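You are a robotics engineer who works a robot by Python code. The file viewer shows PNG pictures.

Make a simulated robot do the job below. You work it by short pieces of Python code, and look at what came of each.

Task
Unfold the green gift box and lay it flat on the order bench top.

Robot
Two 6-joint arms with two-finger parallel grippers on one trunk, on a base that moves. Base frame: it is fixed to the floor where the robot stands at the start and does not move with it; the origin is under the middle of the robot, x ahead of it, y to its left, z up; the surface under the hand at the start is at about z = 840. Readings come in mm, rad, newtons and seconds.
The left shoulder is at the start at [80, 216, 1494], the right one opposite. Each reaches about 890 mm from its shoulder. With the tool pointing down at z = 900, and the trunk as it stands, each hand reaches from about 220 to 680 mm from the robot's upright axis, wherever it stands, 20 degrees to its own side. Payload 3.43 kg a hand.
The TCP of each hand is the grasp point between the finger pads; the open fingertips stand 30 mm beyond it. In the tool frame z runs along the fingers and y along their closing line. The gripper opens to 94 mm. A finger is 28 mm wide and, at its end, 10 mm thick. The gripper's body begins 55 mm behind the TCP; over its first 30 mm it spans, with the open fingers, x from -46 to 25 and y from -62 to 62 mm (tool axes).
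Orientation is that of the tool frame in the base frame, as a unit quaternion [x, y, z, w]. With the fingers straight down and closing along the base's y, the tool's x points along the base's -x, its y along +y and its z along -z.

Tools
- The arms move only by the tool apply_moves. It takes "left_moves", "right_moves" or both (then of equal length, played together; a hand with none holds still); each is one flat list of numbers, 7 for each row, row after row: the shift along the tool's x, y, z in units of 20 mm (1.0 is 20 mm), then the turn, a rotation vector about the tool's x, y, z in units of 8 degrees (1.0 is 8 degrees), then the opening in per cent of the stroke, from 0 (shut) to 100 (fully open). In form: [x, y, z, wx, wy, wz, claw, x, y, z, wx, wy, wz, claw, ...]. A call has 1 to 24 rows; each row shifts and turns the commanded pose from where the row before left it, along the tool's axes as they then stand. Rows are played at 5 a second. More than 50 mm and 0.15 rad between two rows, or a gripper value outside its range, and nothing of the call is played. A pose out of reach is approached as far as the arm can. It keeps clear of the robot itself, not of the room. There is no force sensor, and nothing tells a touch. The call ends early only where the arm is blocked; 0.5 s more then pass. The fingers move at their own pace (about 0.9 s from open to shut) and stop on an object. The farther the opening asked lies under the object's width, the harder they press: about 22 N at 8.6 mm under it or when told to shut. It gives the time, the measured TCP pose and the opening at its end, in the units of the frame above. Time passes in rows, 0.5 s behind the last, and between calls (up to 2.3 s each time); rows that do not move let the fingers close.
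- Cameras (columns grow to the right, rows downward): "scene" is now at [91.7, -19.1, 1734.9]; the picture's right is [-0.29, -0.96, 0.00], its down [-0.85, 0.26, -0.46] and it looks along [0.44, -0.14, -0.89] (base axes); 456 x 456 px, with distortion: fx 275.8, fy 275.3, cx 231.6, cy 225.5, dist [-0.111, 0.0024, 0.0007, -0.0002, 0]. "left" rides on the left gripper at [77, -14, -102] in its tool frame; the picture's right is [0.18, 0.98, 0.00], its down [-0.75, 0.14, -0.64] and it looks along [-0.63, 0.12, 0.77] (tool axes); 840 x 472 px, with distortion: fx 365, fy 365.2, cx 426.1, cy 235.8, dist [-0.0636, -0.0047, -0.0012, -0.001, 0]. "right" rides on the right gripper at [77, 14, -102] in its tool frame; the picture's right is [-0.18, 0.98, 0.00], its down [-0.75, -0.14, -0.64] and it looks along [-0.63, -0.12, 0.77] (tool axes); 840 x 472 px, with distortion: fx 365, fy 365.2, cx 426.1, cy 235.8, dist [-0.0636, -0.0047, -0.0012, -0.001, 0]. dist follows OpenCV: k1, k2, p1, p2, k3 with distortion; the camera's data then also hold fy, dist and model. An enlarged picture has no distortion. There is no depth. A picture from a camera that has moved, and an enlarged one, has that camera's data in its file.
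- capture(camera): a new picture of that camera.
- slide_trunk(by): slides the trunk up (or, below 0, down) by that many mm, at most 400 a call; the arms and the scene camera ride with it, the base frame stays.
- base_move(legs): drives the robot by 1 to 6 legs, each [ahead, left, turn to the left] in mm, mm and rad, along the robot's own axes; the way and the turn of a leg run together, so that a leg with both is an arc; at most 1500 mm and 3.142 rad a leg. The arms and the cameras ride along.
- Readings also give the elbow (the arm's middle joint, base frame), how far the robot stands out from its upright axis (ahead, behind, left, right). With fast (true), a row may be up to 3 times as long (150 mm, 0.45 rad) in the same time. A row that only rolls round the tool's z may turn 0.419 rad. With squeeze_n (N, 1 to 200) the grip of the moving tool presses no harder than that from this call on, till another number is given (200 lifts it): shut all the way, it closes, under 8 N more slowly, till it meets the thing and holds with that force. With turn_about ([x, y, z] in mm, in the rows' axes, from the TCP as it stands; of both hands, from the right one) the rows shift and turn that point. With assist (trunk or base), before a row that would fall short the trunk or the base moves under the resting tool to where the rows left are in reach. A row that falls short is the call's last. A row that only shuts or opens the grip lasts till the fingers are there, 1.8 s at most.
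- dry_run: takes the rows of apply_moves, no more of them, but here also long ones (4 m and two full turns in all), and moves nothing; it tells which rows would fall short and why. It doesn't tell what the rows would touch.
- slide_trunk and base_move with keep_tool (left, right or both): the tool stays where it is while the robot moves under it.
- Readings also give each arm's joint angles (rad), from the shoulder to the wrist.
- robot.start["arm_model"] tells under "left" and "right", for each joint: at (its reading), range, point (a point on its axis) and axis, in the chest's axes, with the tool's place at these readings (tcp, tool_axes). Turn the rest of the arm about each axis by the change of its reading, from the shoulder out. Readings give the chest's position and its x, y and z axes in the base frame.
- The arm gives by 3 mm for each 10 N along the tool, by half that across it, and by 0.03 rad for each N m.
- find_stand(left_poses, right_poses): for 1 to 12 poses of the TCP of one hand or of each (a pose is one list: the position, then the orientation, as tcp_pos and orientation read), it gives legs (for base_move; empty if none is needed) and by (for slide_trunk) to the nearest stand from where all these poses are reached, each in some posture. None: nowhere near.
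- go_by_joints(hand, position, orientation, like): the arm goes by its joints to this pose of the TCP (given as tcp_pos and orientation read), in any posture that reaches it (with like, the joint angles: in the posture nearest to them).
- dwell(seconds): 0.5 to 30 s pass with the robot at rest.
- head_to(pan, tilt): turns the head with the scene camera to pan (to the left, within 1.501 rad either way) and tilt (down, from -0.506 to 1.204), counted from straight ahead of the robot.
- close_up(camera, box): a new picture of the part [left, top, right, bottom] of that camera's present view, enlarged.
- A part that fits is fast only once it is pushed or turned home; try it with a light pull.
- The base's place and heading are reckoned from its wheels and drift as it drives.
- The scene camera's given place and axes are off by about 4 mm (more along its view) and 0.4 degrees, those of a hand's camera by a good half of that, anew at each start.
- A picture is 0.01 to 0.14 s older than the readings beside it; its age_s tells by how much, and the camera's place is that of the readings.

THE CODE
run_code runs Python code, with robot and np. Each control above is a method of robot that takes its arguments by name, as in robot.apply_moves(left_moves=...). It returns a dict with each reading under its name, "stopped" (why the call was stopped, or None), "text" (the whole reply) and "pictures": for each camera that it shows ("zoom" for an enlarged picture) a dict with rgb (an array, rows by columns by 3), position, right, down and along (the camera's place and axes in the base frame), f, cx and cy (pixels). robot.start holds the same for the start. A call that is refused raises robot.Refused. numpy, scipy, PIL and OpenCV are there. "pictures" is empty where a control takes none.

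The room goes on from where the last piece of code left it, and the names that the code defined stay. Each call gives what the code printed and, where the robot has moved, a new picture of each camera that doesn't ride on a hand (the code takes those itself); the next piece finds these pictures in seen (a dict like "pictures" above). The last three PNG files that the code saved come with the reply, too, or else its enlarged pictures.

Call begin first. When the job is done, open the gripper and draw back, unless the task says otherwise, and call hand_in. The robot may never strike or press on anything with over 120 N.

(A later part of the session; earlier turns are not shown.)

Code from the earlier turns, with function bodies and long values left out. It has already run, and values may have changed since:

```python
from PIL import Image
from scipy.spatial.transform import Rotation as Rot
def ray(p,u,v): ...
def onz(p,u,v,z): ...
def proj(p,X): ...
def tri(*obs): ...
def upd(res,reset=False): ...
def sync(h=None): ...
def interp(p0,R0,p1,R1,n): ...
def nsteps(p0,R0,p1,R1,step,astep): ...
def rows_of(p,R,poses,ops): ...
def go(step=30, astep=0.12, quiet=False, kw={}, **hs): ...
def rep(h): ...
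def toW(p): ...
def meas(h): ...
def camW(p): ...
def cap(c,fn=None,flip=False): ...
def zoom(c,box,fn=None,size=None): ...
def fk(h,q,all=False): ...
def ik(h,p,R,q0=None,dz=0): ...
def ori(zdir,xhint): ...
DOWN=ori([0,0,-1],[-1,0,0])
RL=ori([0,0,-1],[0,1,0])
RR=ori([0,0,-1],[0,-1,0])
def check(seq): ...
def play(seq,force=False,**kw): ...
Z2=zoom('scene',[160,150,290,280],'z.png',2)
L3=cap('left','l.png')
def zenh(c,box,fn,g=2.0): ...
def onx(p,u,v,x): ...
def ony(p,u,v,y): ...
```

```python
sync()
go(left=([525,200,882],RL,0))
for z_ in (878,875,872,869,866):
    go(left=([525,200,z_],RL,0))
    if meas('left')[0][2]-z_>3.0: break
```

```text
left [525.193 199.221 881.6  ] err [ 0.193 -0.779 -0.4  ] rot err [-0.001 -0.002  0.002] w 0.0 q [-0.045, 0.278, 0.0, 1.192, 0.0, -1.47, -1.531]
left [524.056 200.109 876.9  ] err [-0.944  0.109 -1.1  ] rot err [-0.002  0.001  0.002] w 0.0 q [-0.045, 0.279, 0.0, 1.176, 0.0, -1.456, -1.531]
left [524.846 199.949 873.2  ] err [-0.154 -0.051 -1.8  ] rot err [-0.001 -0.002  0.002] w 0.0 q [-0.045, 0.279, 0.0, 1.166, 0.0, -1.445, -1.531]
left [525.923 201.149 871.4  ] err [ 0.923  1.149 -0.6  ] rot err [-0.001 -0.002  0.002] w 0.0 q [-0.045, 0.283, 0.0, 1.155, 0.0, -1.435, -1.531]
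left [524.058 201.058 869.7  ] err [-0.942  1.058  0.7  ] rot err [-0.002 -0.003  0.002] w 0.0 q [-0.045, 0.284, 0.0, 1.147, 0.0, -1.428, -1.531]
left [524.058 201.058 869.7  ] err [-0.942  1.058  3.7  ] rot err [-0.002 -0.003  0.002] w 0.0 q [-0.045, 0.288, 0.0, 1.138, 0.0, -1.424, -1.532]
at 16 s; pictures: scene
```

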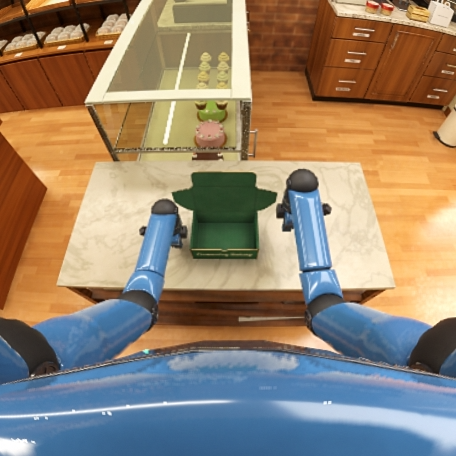

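```python
def tipto(tip,R): return np.array(tip,float)-R.apply([0,0,30])
def lean(R,axis,deg): return Rot.from_euler(axis,deg,degrees=True)*R
go(left=[([525,200,975],None,0),([540,65,975],None,0),([540,65,885],None,0)])
go(left=([540,65,868],None,0),step=5)
RRt=lean(RR,'x',35)
print(RRt.apply([0,0,1]))
go(right=[(tipto([468,-60,960],RRt),RRt,45),(tipto([468,-10,945],RRt),RRt,45)])
R4=cap('right','r.png');Z4=zoom('scene',[170,170,290,290],'z.png',2)
```

```text
left [539.093  65.085 884.8  ] err [-0.907  0.085 -0.2  ] rot err [0.    0.    0.002] w 0.0 q [-0.326, 0.407, 0.0, 1.009, 0.0, -1.415, -1.251]
left [539.693  64.23  873.4  ] err [-0.307 -0.77   5.4  ] rot err [ 0.001 -0.006  0.002] w 0.0 q [-0.326, 0.428, 0.0, 0.932, -0.002, -1.358, -1.25]
[ 0.     0.574 -0.819]
right [468.539 -27.194 967.1  ] err [ 0.539  0.014 -2.475] rot err [-0.006 -0.002 -0.002] w 41.8 q [-0.171, 0.106, 0.0, 1.573, 0.595, -1.557, -1.36]
at 23 s; pictures: scene, r.png, z.png
```

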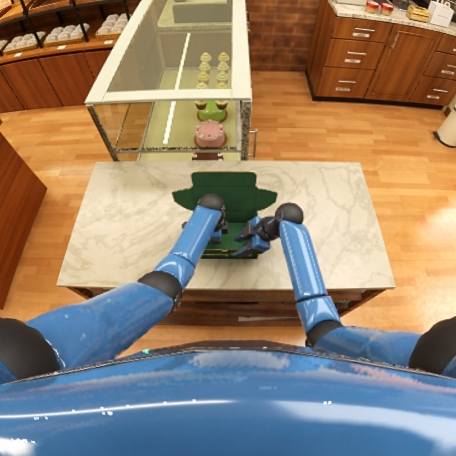

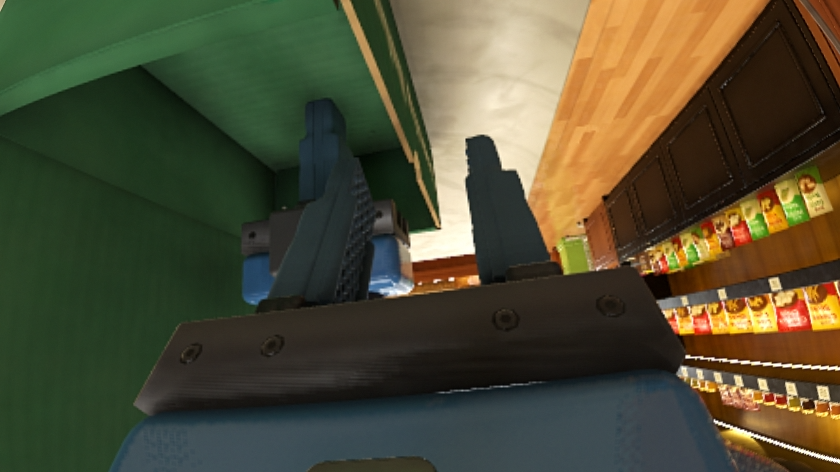

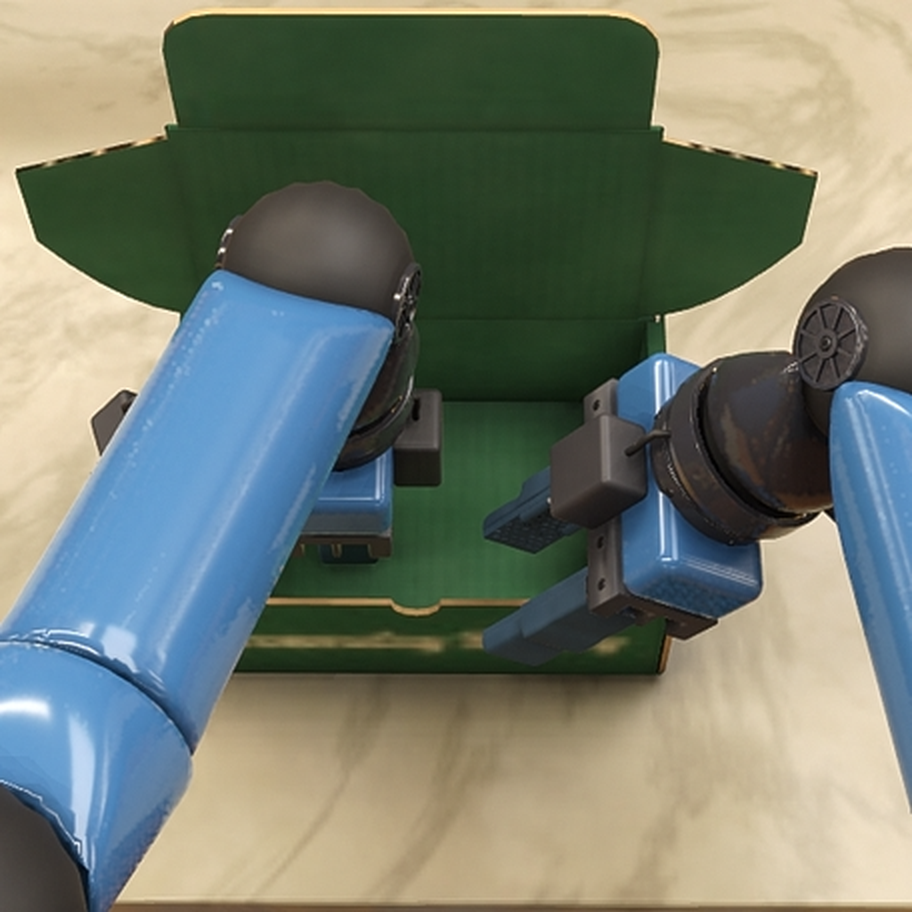

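```python
go(right=(tipto([466,0,900],RRt),RRt,45),step=15)
ims=[]
for x in (456,451,447):
    go(right=(tipto([x,0,900],RRt),RRt,45),step=4)
    ims.append(cap('right')['rgb'])
Image.fromarray(np.vstack([i[:300] for i in ims])).save('r.png')
Z5=zoom('scene',[180,195,280,275],'z.png',2)
```

```text
right [468.082 -17.548 921.5  ] err [ 2.082 -0.341 -3.075] rot err [-0.005 -0.001 -0.002] w 41.8 q [-0.195, 0.117, 0.0, 1.417, 0.599, -1.424, -1.421]
right [458.28  -16.898 921.1  ] err [ 2.28   0.309 -3.475] rot err [-0.006 -0.002 -0.002] w 41.8 q [-0.202, 0.091, 0.0, 1.452, 0.597, -1.426, -1.41]
right [451.574 -18.278 921.7  ] err [ 0.574 -1.071 -2.875] rot err [-0.006 -0.002 -0.002] w 42.2 q [-0.202, 0.075, 0.0, 1.471, 0.597, -1.429, -1.408]
right [451.098 -18.751 922.9  ] err [ 4.098 -1.544 -1.675] rot err [-0.004 -0.006 -0.003] w 42.9 q [-0.204, 0.066, 0.0, 1.482, 0.595, -1.428, -1.407]
at 26 s; pictures: scene, r.png, z.png
```

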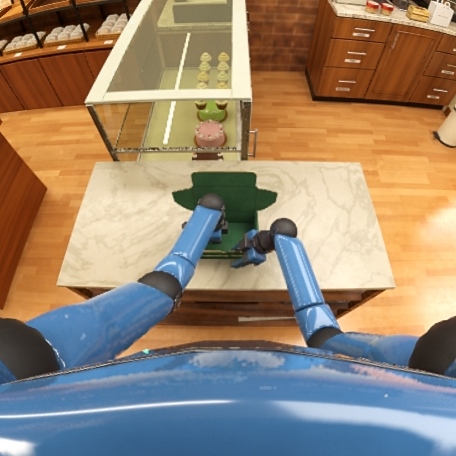

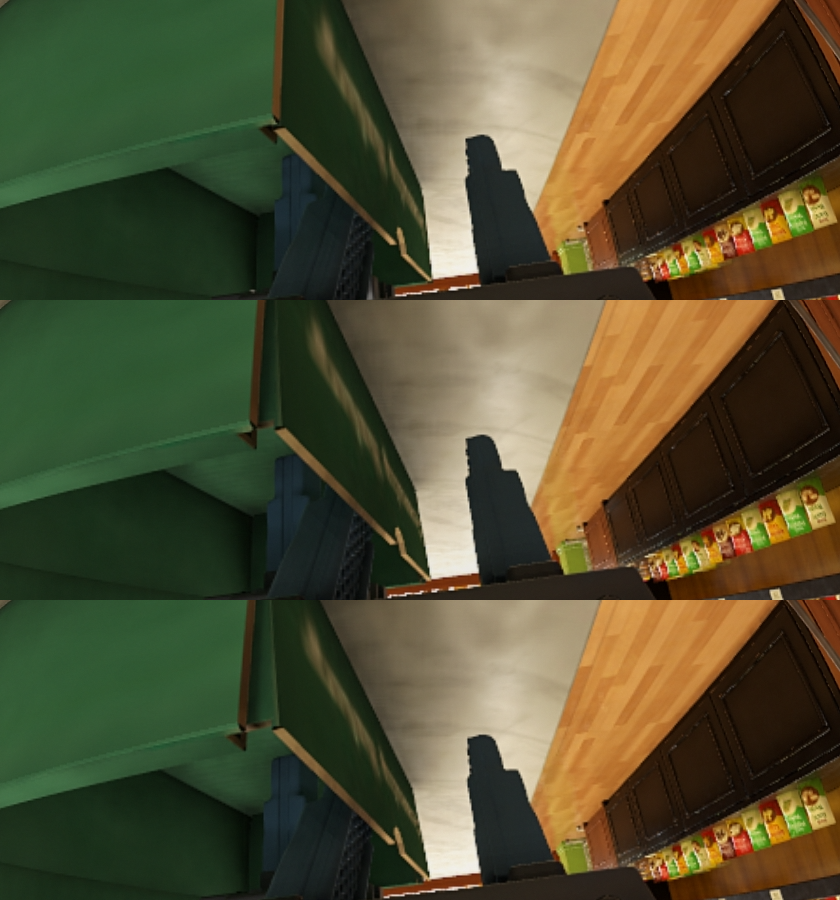

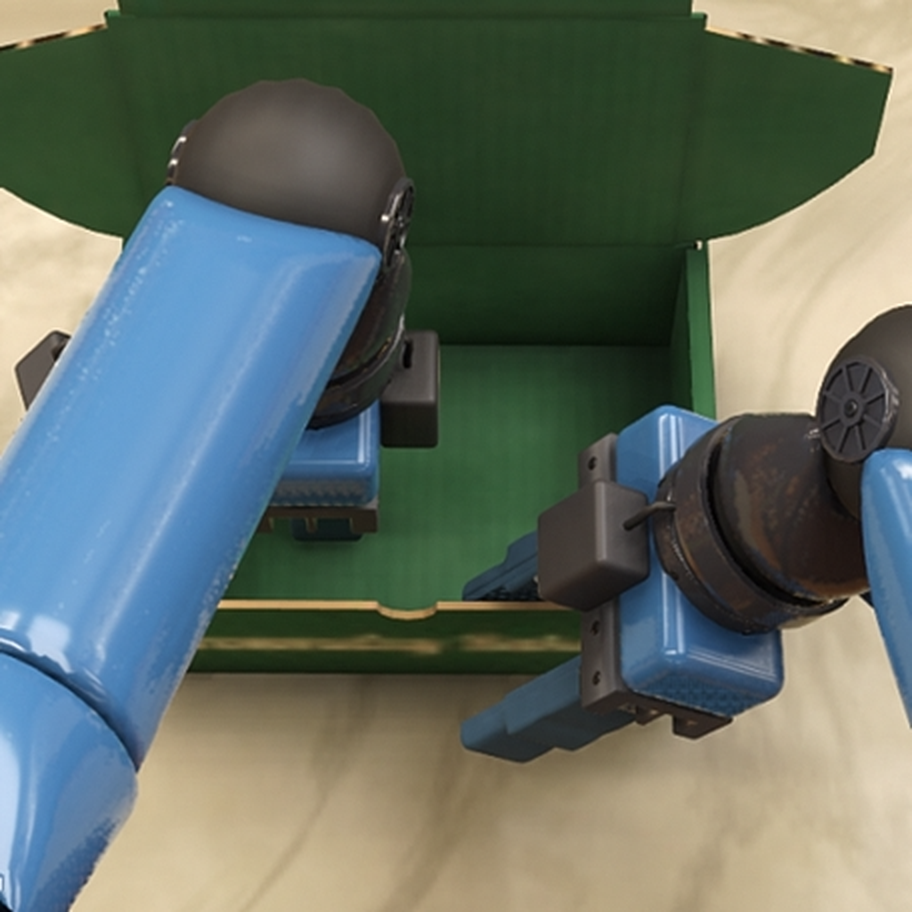

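```python
ims=[zoom('right',[130,50,330,210])['rgb']]
for x in (445,443):
    go(right=(tipto([x,0,900],RRt),RRt,45),step=4); rep('left')
    ims.append(zoom('right',[130,50,330,210])['rgb'])
Image.fromarray(np.vstack(ims)).save('r.png')
Z5=zoom('scene',[180,195,280,275],'z.png',2)
```

```text
right [448.096 -17.639 923.   ] err [ 3.096 -0.432 -1.575] rot err [-0.006 -0.005 -0.004] w 43.2 q [-0.208, 0.061, 0.0, 1.491, 0.593, -1.428, -1.401]
left [539.787  63.945 873.4  ] err [-0.213 -1.055  5.4  ] rot err [0.    0.    0.002] w 0.0 q [-0.326, 0.426, 0.0, 0.937, -0.002, -1.365, -1.251]
right [447.687 -16.722 923.1  ] err [ 4.687  0.486 -1.475] rot err [-0.005 -0.007 -0.002] w 43.2 q [-0.208, 0.056, 0.0, 1.496, 0.595, -1.426, -1.403]
left [539.724  63.819 873.4  ] err [-0.276 -1.181  5.4  ] rot err [ 0.001  0.002 -0.001] w 0.0 q [-0.326, 0.428, 0.0, 0.935, 0.0, -1.367, -1.253]
at 27 s; pictures: scene, r.png, z.png
```

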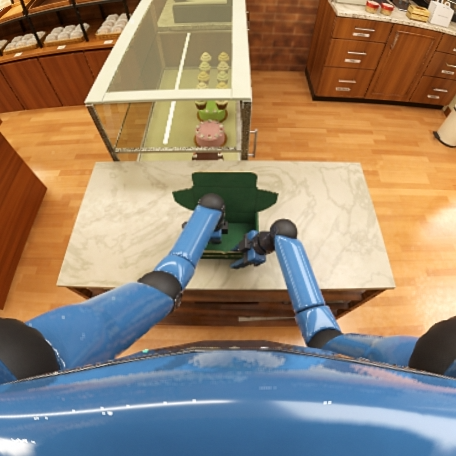

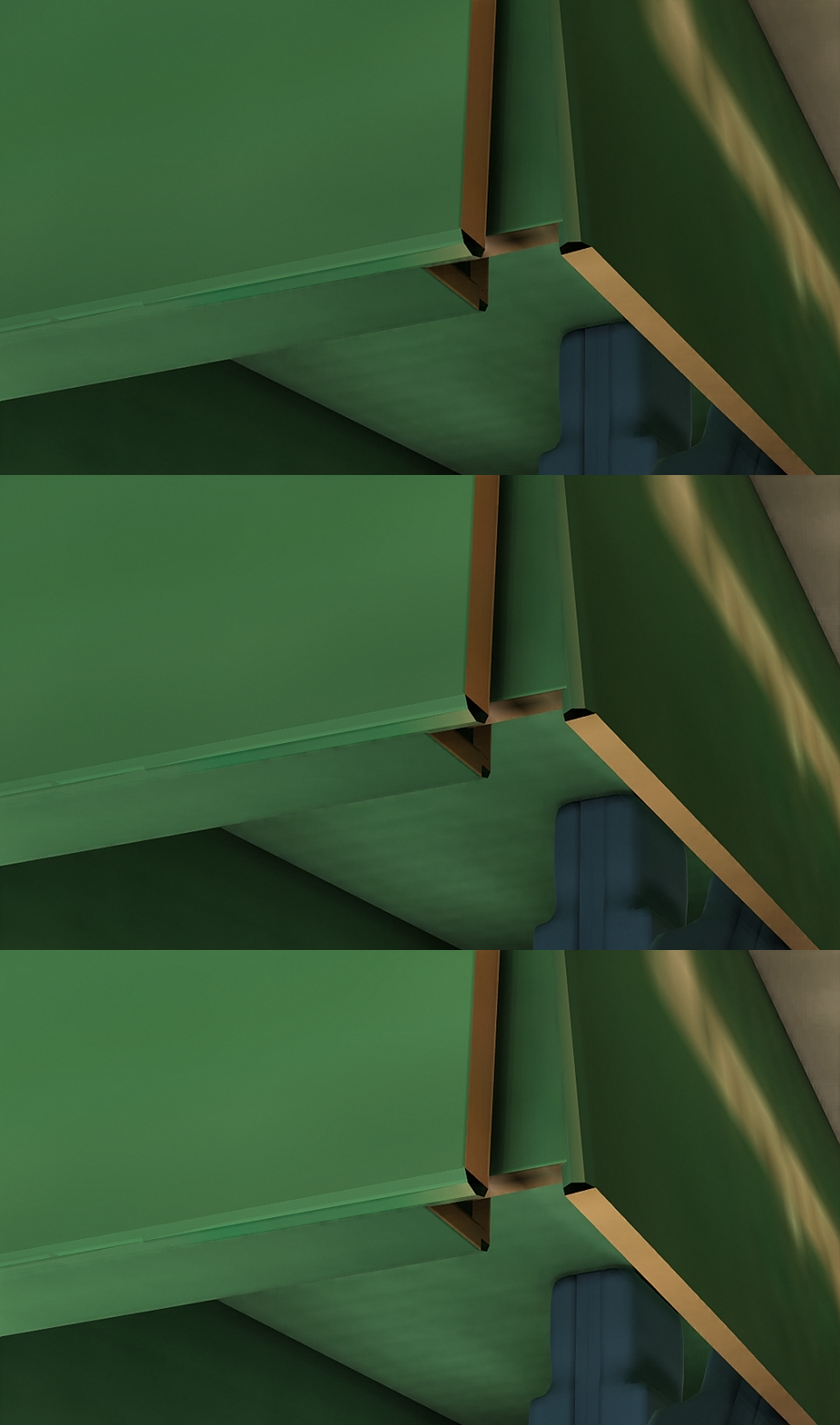

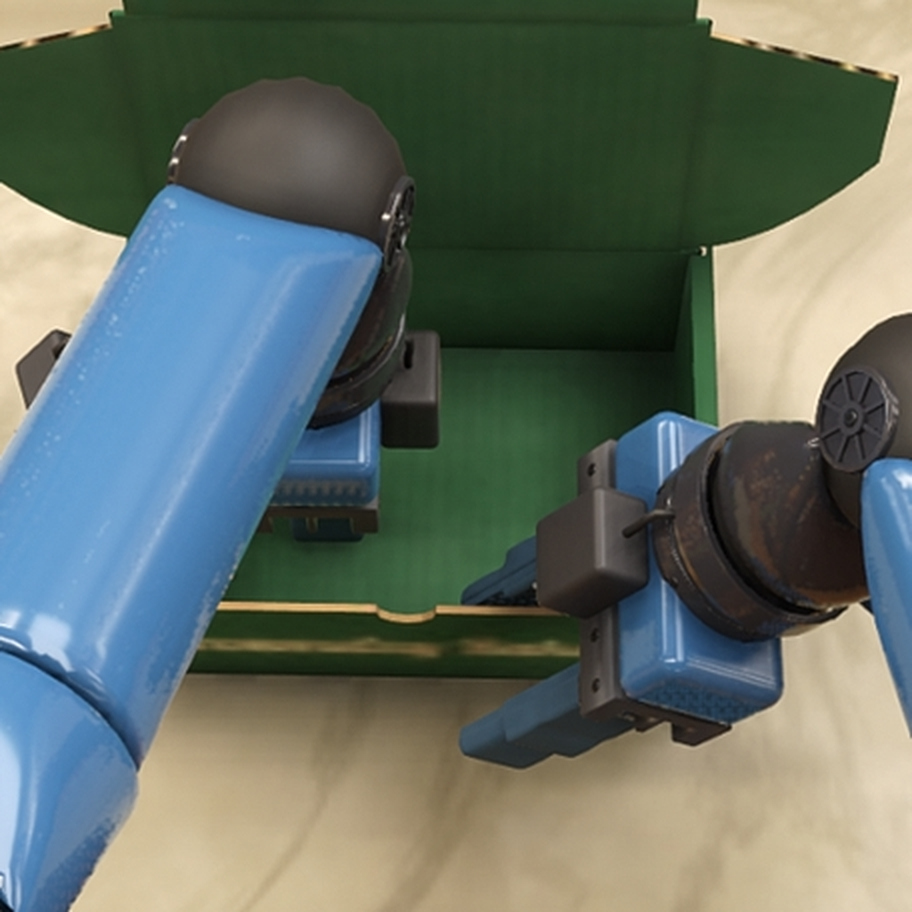

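```python
go(right=(tipto([462,0,900],RRt),RRt,45),step=5)
a=zoom('right',[150,40,350,200],'a.png')
R5=cap('right','r.png')
go(right=[(tipto([462,-30,950],RRt),RRt,45),([480,-170,990],RR,45),([500,-170,990],DOWN,45)])
Z5=zoom('scene',[180,195,280,275],'z.png',2)
```

```text
right [462.421 -17.949 923.3  ] err [ 0.421 -0.742 -1.275] rot err [-0.005  0.     0.   ] w 42.0 q [-0.199, 0.105, 0.0, 1.435, 0.599, -1.428, -1.414]
right [ 500.925 -169.743  989.6  ] err [ 0.925  0.257 -0.4  ] rot err [-0.003 -0.005 -0.001] w 42.0 q [-0.099, 0.194, 0.0, 1.642, -0.002, -1.833, 0.108]
at 33 s; pictures: scene, a.png, r.png, z.png
```

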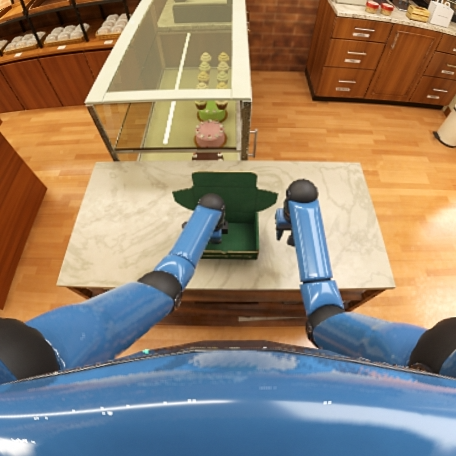

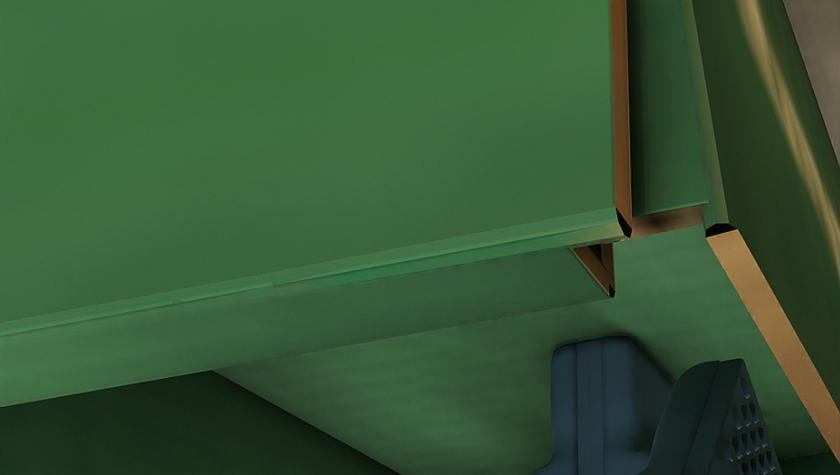

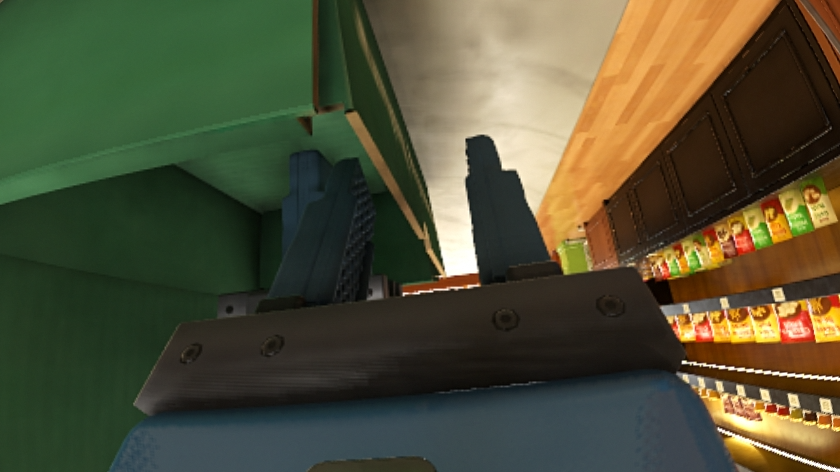

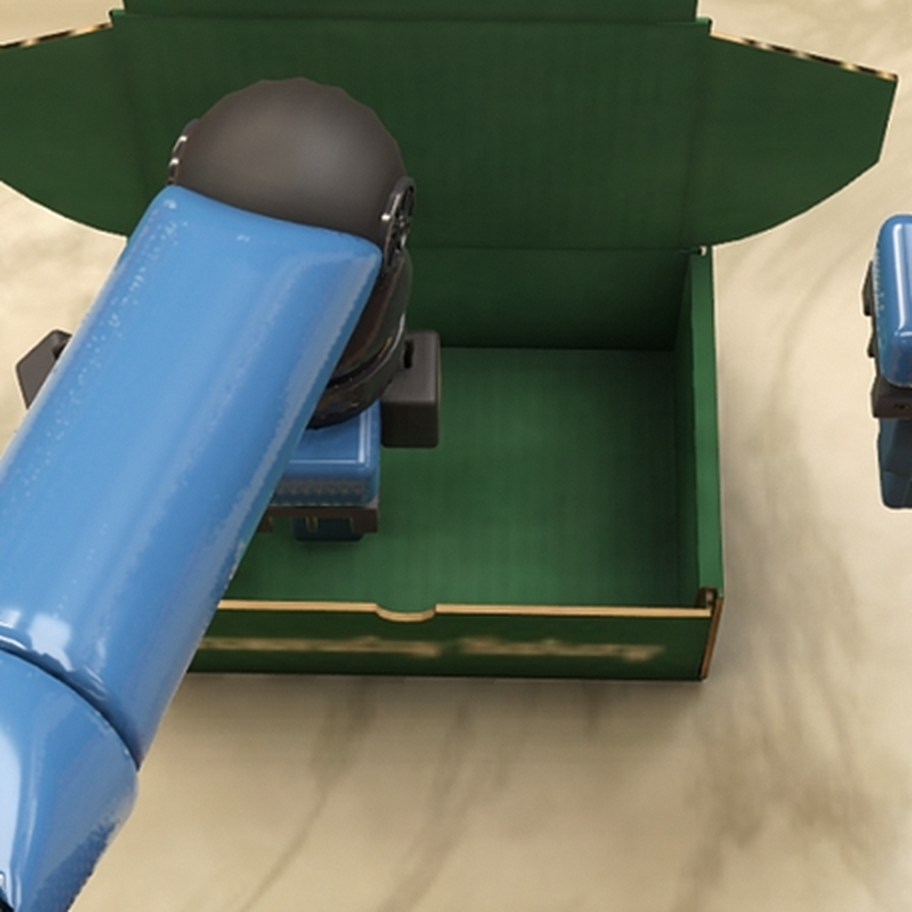

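```python
RL15=lean(RL,'x',-15); print(RL15.apply([0,0,1]))
go(left=[([540,65,890],None,0),(tipto([545,25,862],RL15),RL15,0),(tipto([545,25,850],RL15),RL15,0)],step=15)
go(left=(tipto([545,25,840],RL15),RL15,0),step=5)
go(right=[([520,-86,975],DOWN,45),([520,-86,955],DOWN,45)],step=20)
R6=cap('right','r.png');Z6=zoom('scene',[180,195,280,275],'z.png',2)
a=zoom('right',[320,20,560,200],'a.png')
```

```text
[ 0.    -0.259 -0.966]
left [543.559  32.853 878.8  ] err [-1.441  0.089 -0.178] rot err [0.004 0.003 0.   ] w 0.0 q [-0.283, 0.417, 0.0, 0.951, 0.258, -1.306, -1.358]
left [543.75   33.549 875.3  ] err [-1.25   0.784  6.322] rot err [ 0.004 -0.004  0.004] w 0.0 q [-0.283, 0.431, 0.0, 0.913, 0.258, -1.281, -1.363]
right [521.055 -87.116 952.4  ] err [ 1.055 -1.116 -2.6  ] rot err [-0.001 -0.006  0.001] w 42.0 q [-0.276, 0.29, 0.0, 1.398, -0.003, -1.684, 0.283]
at 37 s; pictures: scene, r.png, z.png, a.png
```

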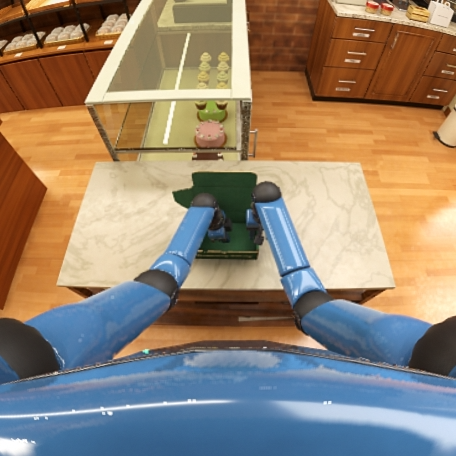

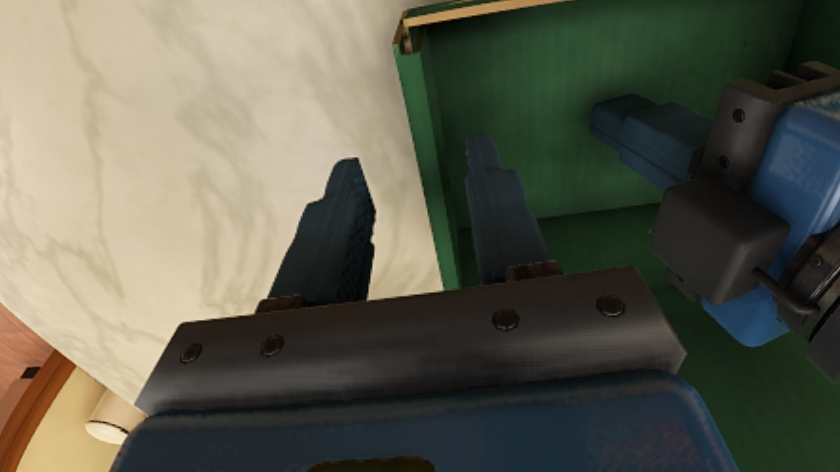

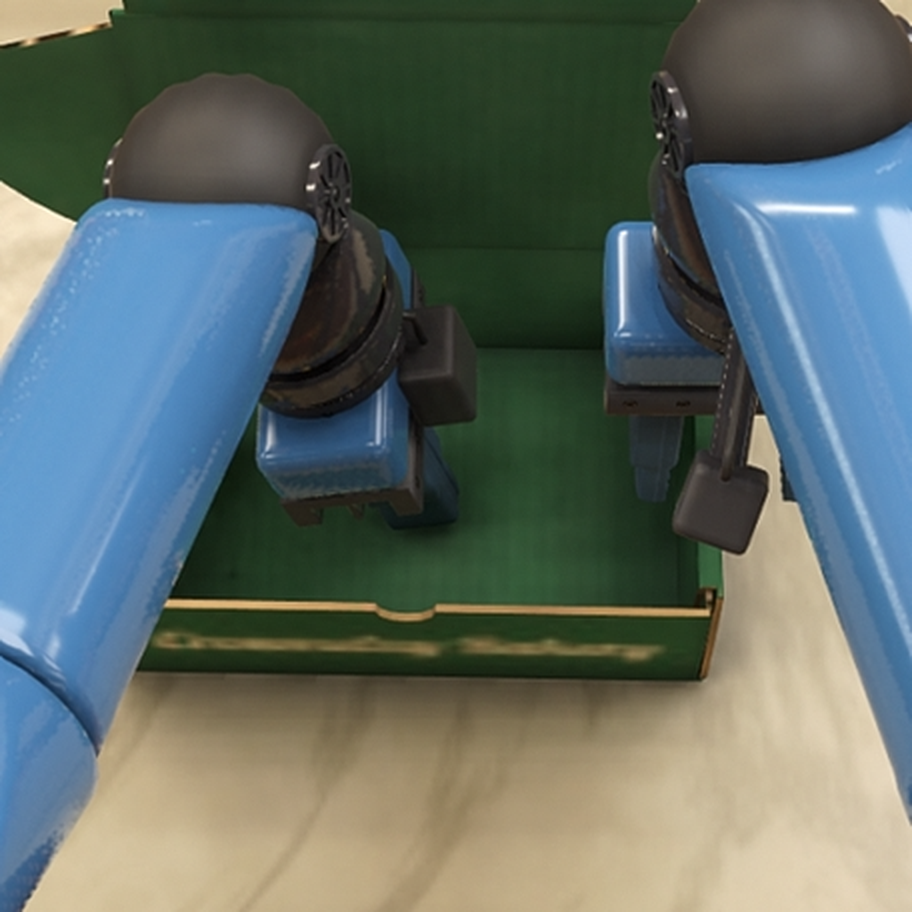

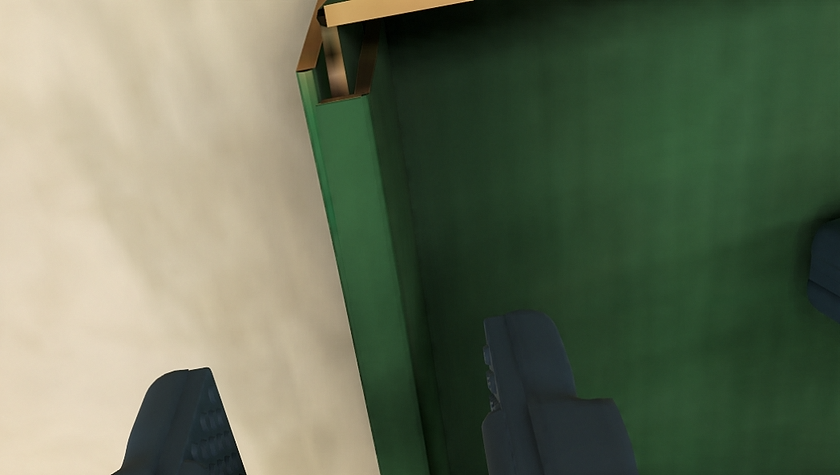

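```python
for uv in [(297,72),(378,474),(369,95),(428,474)]: print(onz(a,*uv,917))
print(onz(a,385,30,843),onz(a,440,440,843))
print(meas('right'))
go(right=([515,-86,925],DOWN,45),step=15)
b=zoom('right',[340,40,520,180],'b.png')
R7=cap('right','r.png')
```

```text
[472.218 -90.226 917.   ]
[538.826 -91.537 917.   ]
[476.777 -81.191 917.   ]
[540.459 -82.631 917.   ]
[482.64  -79.925 843.   ] [581.129 -82.753 843.   ]
(array([521.055, -87.116, 952.4  ]), Rotation.from_matrix(array([[-1.   , -0.001,  0.006],
                            [-0.001,  1.   , -0.001],
                            [-0.006, -0.001, -1.   ]])))
right [518.18  -85.435 923.1  ] err [ 3.18   0.565 -1.9  ] rot err [-0.001 -0.004  0.003] w 42.0 q [-0.279, 0.279, 0.0, 1.319, -0.003, -1.595, 0.286]
at 38 s; pictures: scene, b.png, r.png
```

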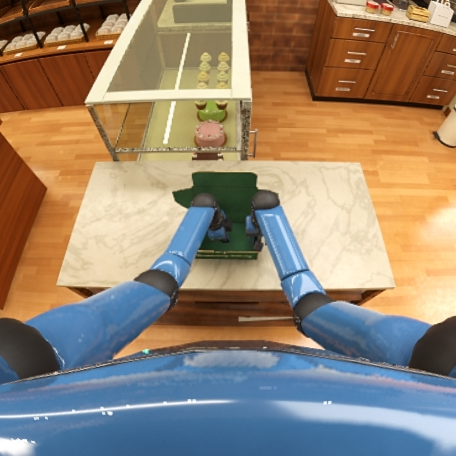

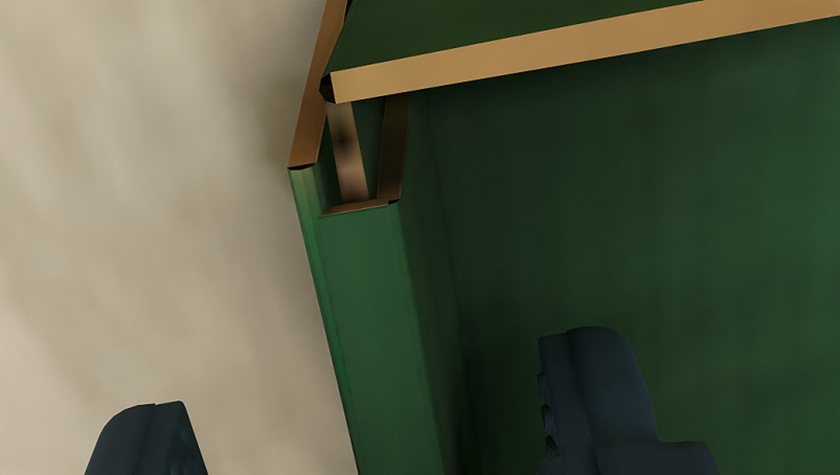

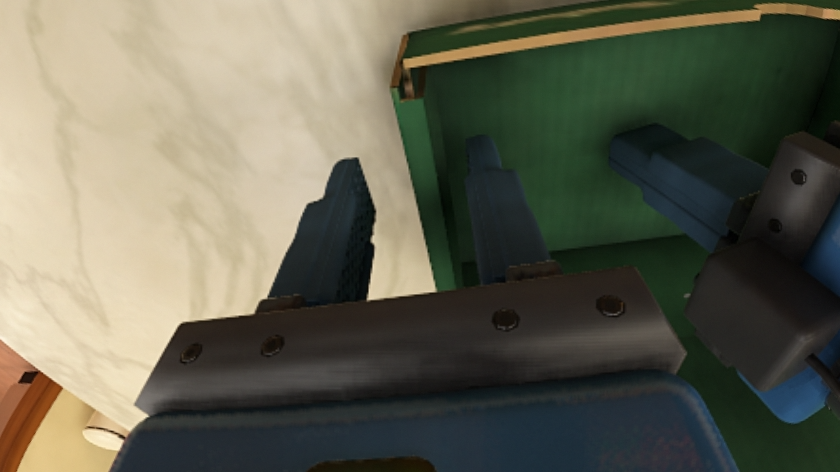

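```python
go(left=(tipto([545,25,835],RL15),RL15,0),step=3)
D8=lean(DOWN,'x',8)
go(right=([515,-100,924],D8,45),step=8)
ims=[]
for y,z_ in((-105,924),(-109,925),(-112,929),(-113,934)):
    go(right=([515,y,z_],D8,45),step=3)
    ims.append(zoom('right',[380,20,600,160])['rgb'])
rep('left')
Image.fromarray(np.vstack([np.hstack(ims[:2]),np.hstack(ims[2:])])).save('a.png')
R7=cap('right','r.png')
```

```text
left [543.876  33.485 875.1  ] err [-1.124  0.721 11.122] rot err [ 0.006 -0.001  0.004] w 0.0 q [-0.283, 0.436, 0.0, 0.901, 0.257, -1.279, -1.363]
right [514.584 -98.426 922.6  ] err [-0.416  1.574 -1.4  ] rot err [-0.001 -0.002  0.006] w 42.6 q [-0.19, 0.251, 0.0, 1.349, 0.136, -1.573, 0.199]
right [517.934 -99.633 923.4  ] err [ 2.934  5.367 -0.6  ] rot err [ 0.003 -0.003  0.002] w 44.0 q [-0.182, 0.248, 0.0, 1.353, 0.14, -1.573, 0.192]
right [ 516.883 -104.09   925.3  ] err [1.883 4.91  0.3  ] rot err [ 0.007 -0.003 -0.   ] w 45.2 q [-0.171, 0.25, 0.0, 1.358, 0.145, -1.581, 0.182]
right [ 517.605 -106.906  927.   ] err [ 2.605  5.094 -2.   ] rot err [ 0.006 -0.001  0.002] w 45.0 q [-0.166, 0.246, 0.0, 1.37, 0.143, -1.592, 0.176]
right [ 517.066 -107.506  931.   ] err [ 2.066  5.494 -3.   ] rot err [0.002 0.    0.004] w 44.6 q [-0.166, 0.244, 0.0, 1.384, 0.141, -1.606, 0.178]
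left [547.507  30.158 875.6  ] err [ 2.507 -2.606 11.622] rot err [-0.006 -0.004  0.002] w 0.0 q [-0.284, 0.438, 0.0, 0.901, 0.269, -1.272, -1.365]
at 43 s; pictures: scene, a.png, r.png
```

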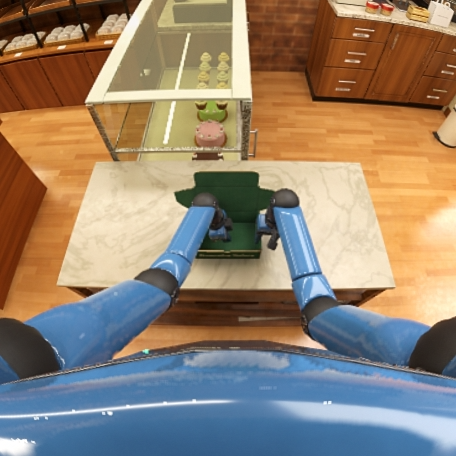

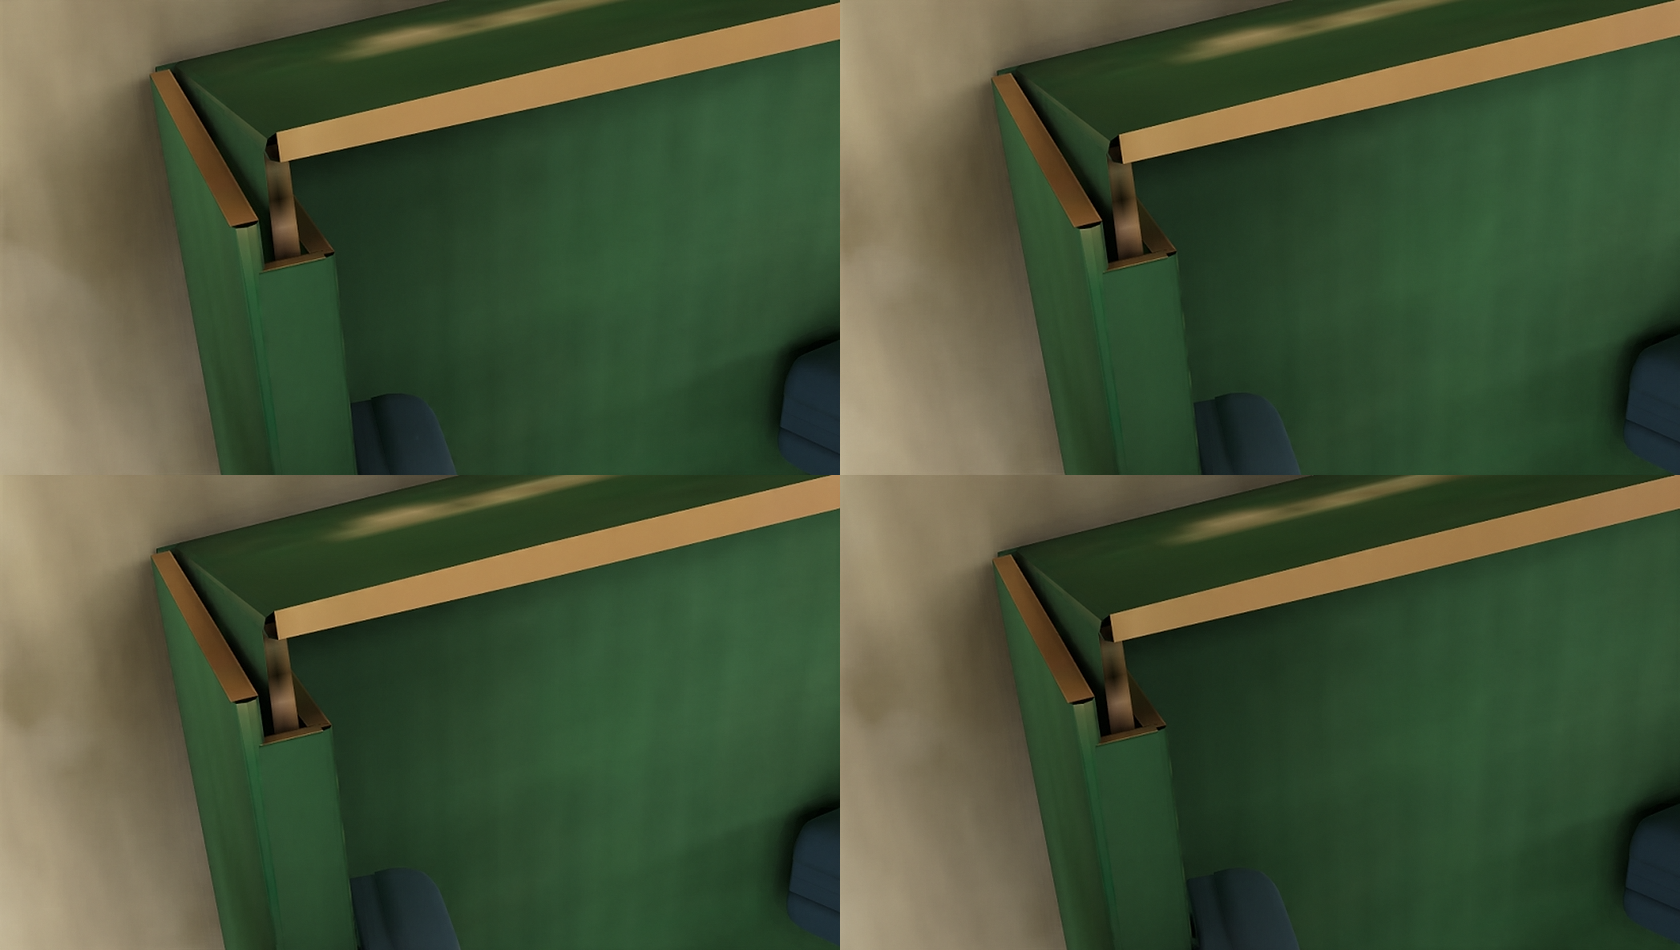

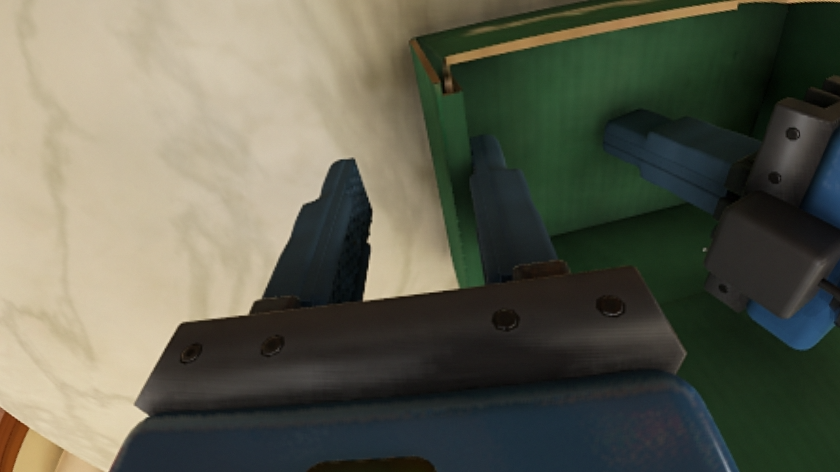

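```python
Zs=zoom('scene',[180,195,280,275],'z.png',2)
go(right=[([515,-108,926],D8,45),([515,-95,924],D8,45)],step=4)
a=zoom('right',[380,20,600,160],'a.png')
go(left=(tipto([545,25,841],RL15),RL15,0),step=3)
go(right=([500,-70,950],DOWN,70),step=15)
R8=cap('right','r.png')
```

```text
right [516.171 -94.95  922.7  ] err [ 1.171  0.05  -1.3  ] rot err [ 0.001 -0.004  0.002] w 42.0 q [-0.199, 0.255, 0.0, 1.344, 0.134, -1.566, 0.208]
left [547.665  30.    875.7  ] err [ 2.665 -2.765  5.722] rot err [-0.002 -0.002 -0.001] w 0.0 q [-0.283, 0.431, 0.0, 0.916, 0.265, -1.281, -1.363]
right [500.245 -70.414 947.6  ] err [ 0.245 -0.414 -2.4  ] rot err [-0.002 -0.002  0.001] w 65.7 q [-0.326, 0.248, 0.0, 1.442, -0.003, -1.689, 0.333]
at 48 s; pictures: scene, z.png, a.png, r.png
```

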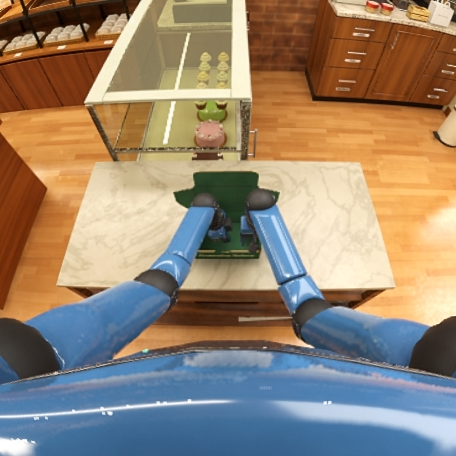

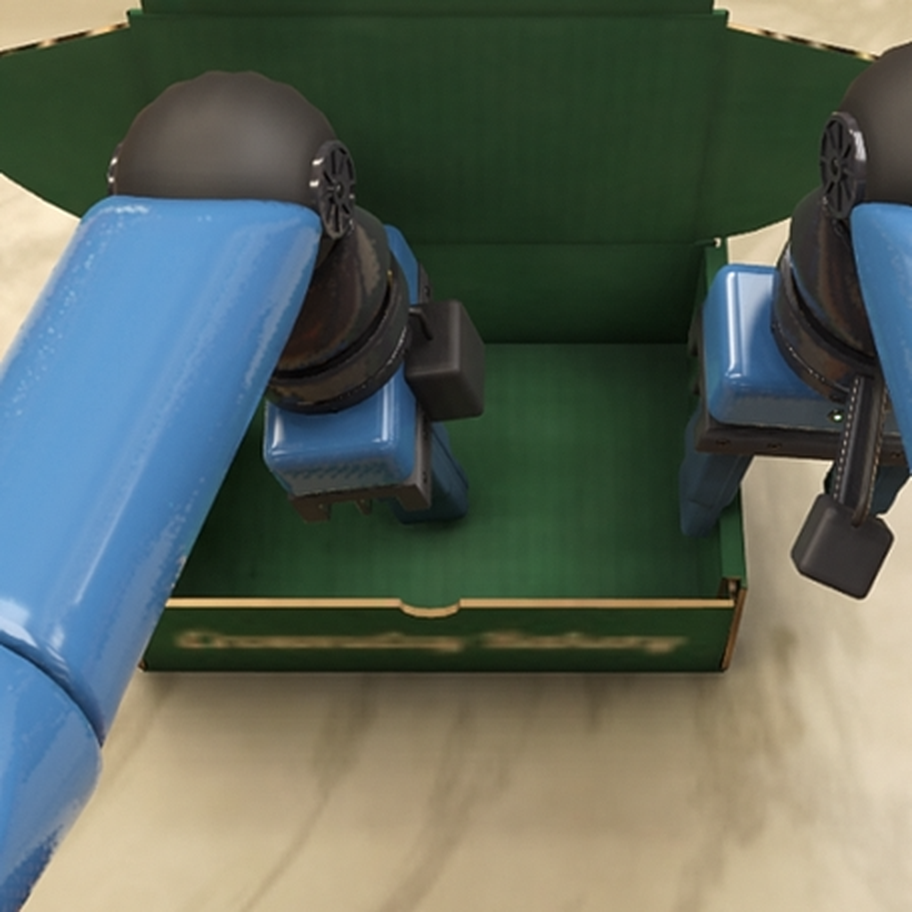

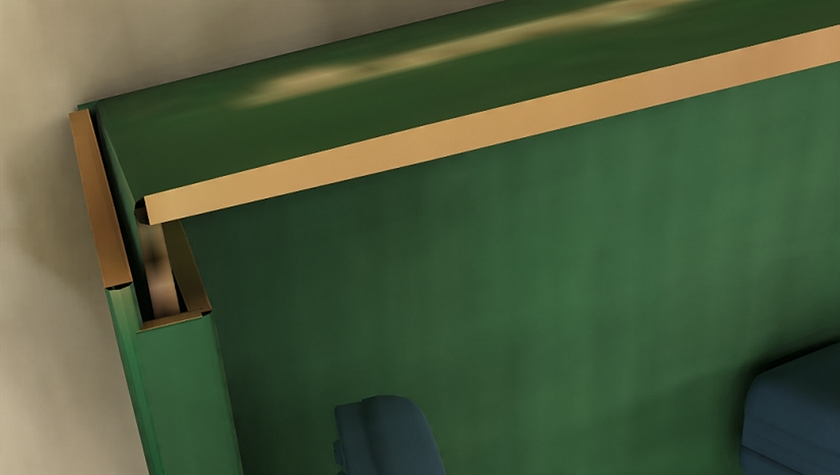

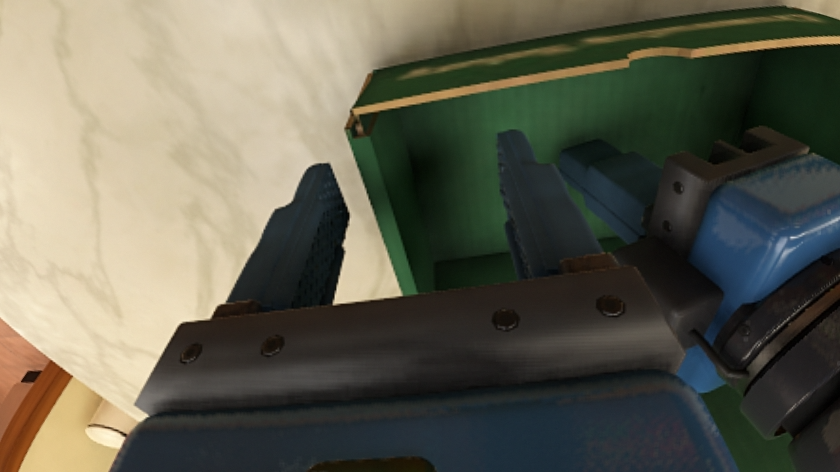

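```python
go(right=[([500,-85,985],DOWN,100),([500,-200,990],DOWN,100)],step=25)
sync('right')
go(left=[(tipto([545,25,870],RL15),RL15,0),([540,30,915],RL,0),([540,10,925],RL,90)],step=15)
L9=cap('left','l.png')
a=zenh('left',[250,190,590,320],'a.png',1.8)
```

```text
right [ 500.491 -200.543  988.7  ] err [ 0.491 -0.543 -1.3  ] rot err [ 0.001 -0.004  0.001] w 94.0 q [-0.028, 0.187, 0.0, 1.653, -0.002, -1.836, 0.037]
left [539.439   9.681 924.2  ] err [-0.561 -0.319 -0.8  ] rot err [ 0.005 -0.004  0.005] w 77.6 q [-0.433, 0.445, 0.0, 1.073, -0.005, -1.52, -1.143]
at 52 s; pictures: scene, l.png, a.png
```

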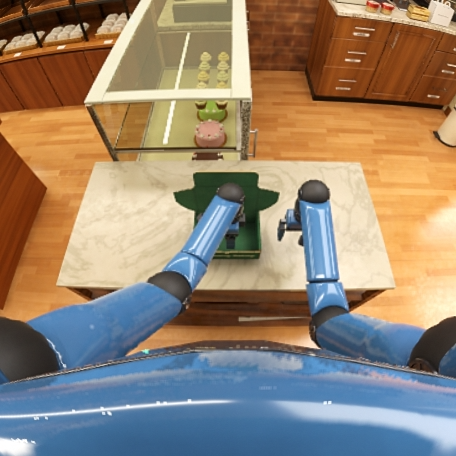

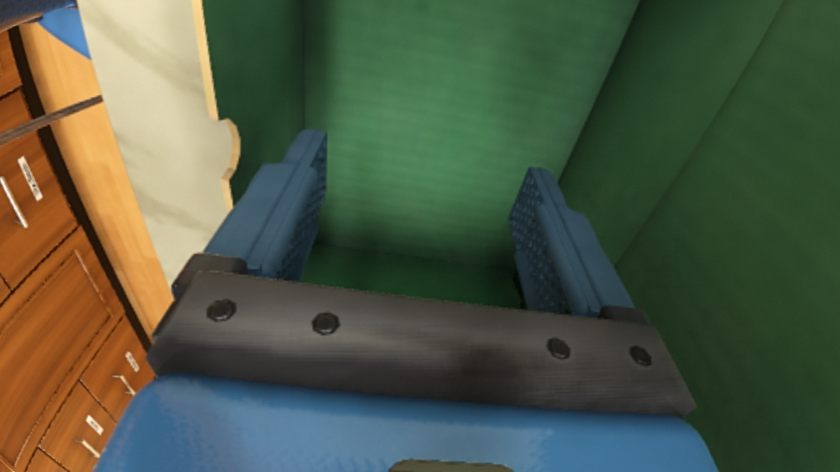

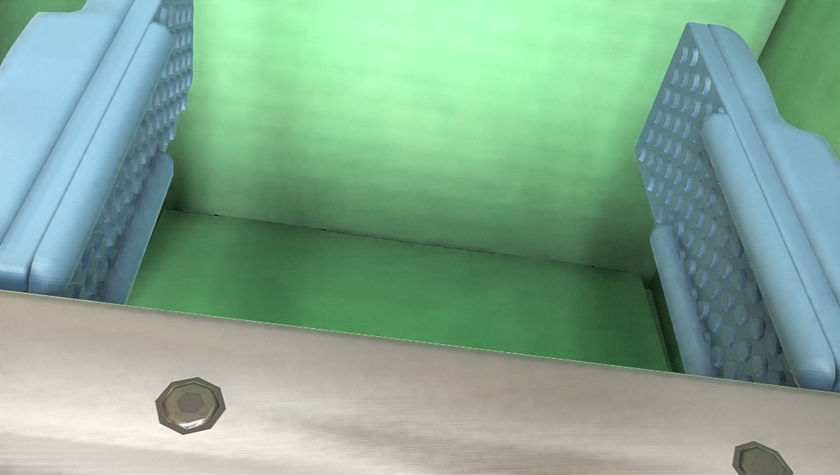

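```python
go(left=([535,-35,1000],RL,100),right=([500,-260,990],DOWN,100),step=25)
L10=cap('left','l.png')
u=proj(L10,[[477,-88,915],[620,-88,915]]); print(u)
a=zenh('left',[u[0,0]-50,u[0,1]-40,u[0,0]+50,u[0,1]+25],'a.png',1.6)
b=zenh('left',[u[1,0]-50,u[1,1]-40,u[1,0]+50,u[1,1]+25],'b.png',1.6)
```

```text
left [534.173 -36.1   998.6  ] err [-0.827 -1.1   -1.4  ] rot err [ 0.004 -0.001  0.005] w 93.7 q [-0.515, 0.485, 0.0, 1.244, -0.005, -1.731, -1.061]
right [ 500.514 -260.057  989.1  ] err [ 0.514 -0.057 -0.9  ] rot err [-0.003  0.008  0.003] w 94.0 q [0.113, 0.194, 0.0, 1.648, -0.003, -1.848, -0.106]
[[316.712 190.158]
 [541.969 225.315]]
at 54 s; pictures: scene, l.png, a.png, b.png
```

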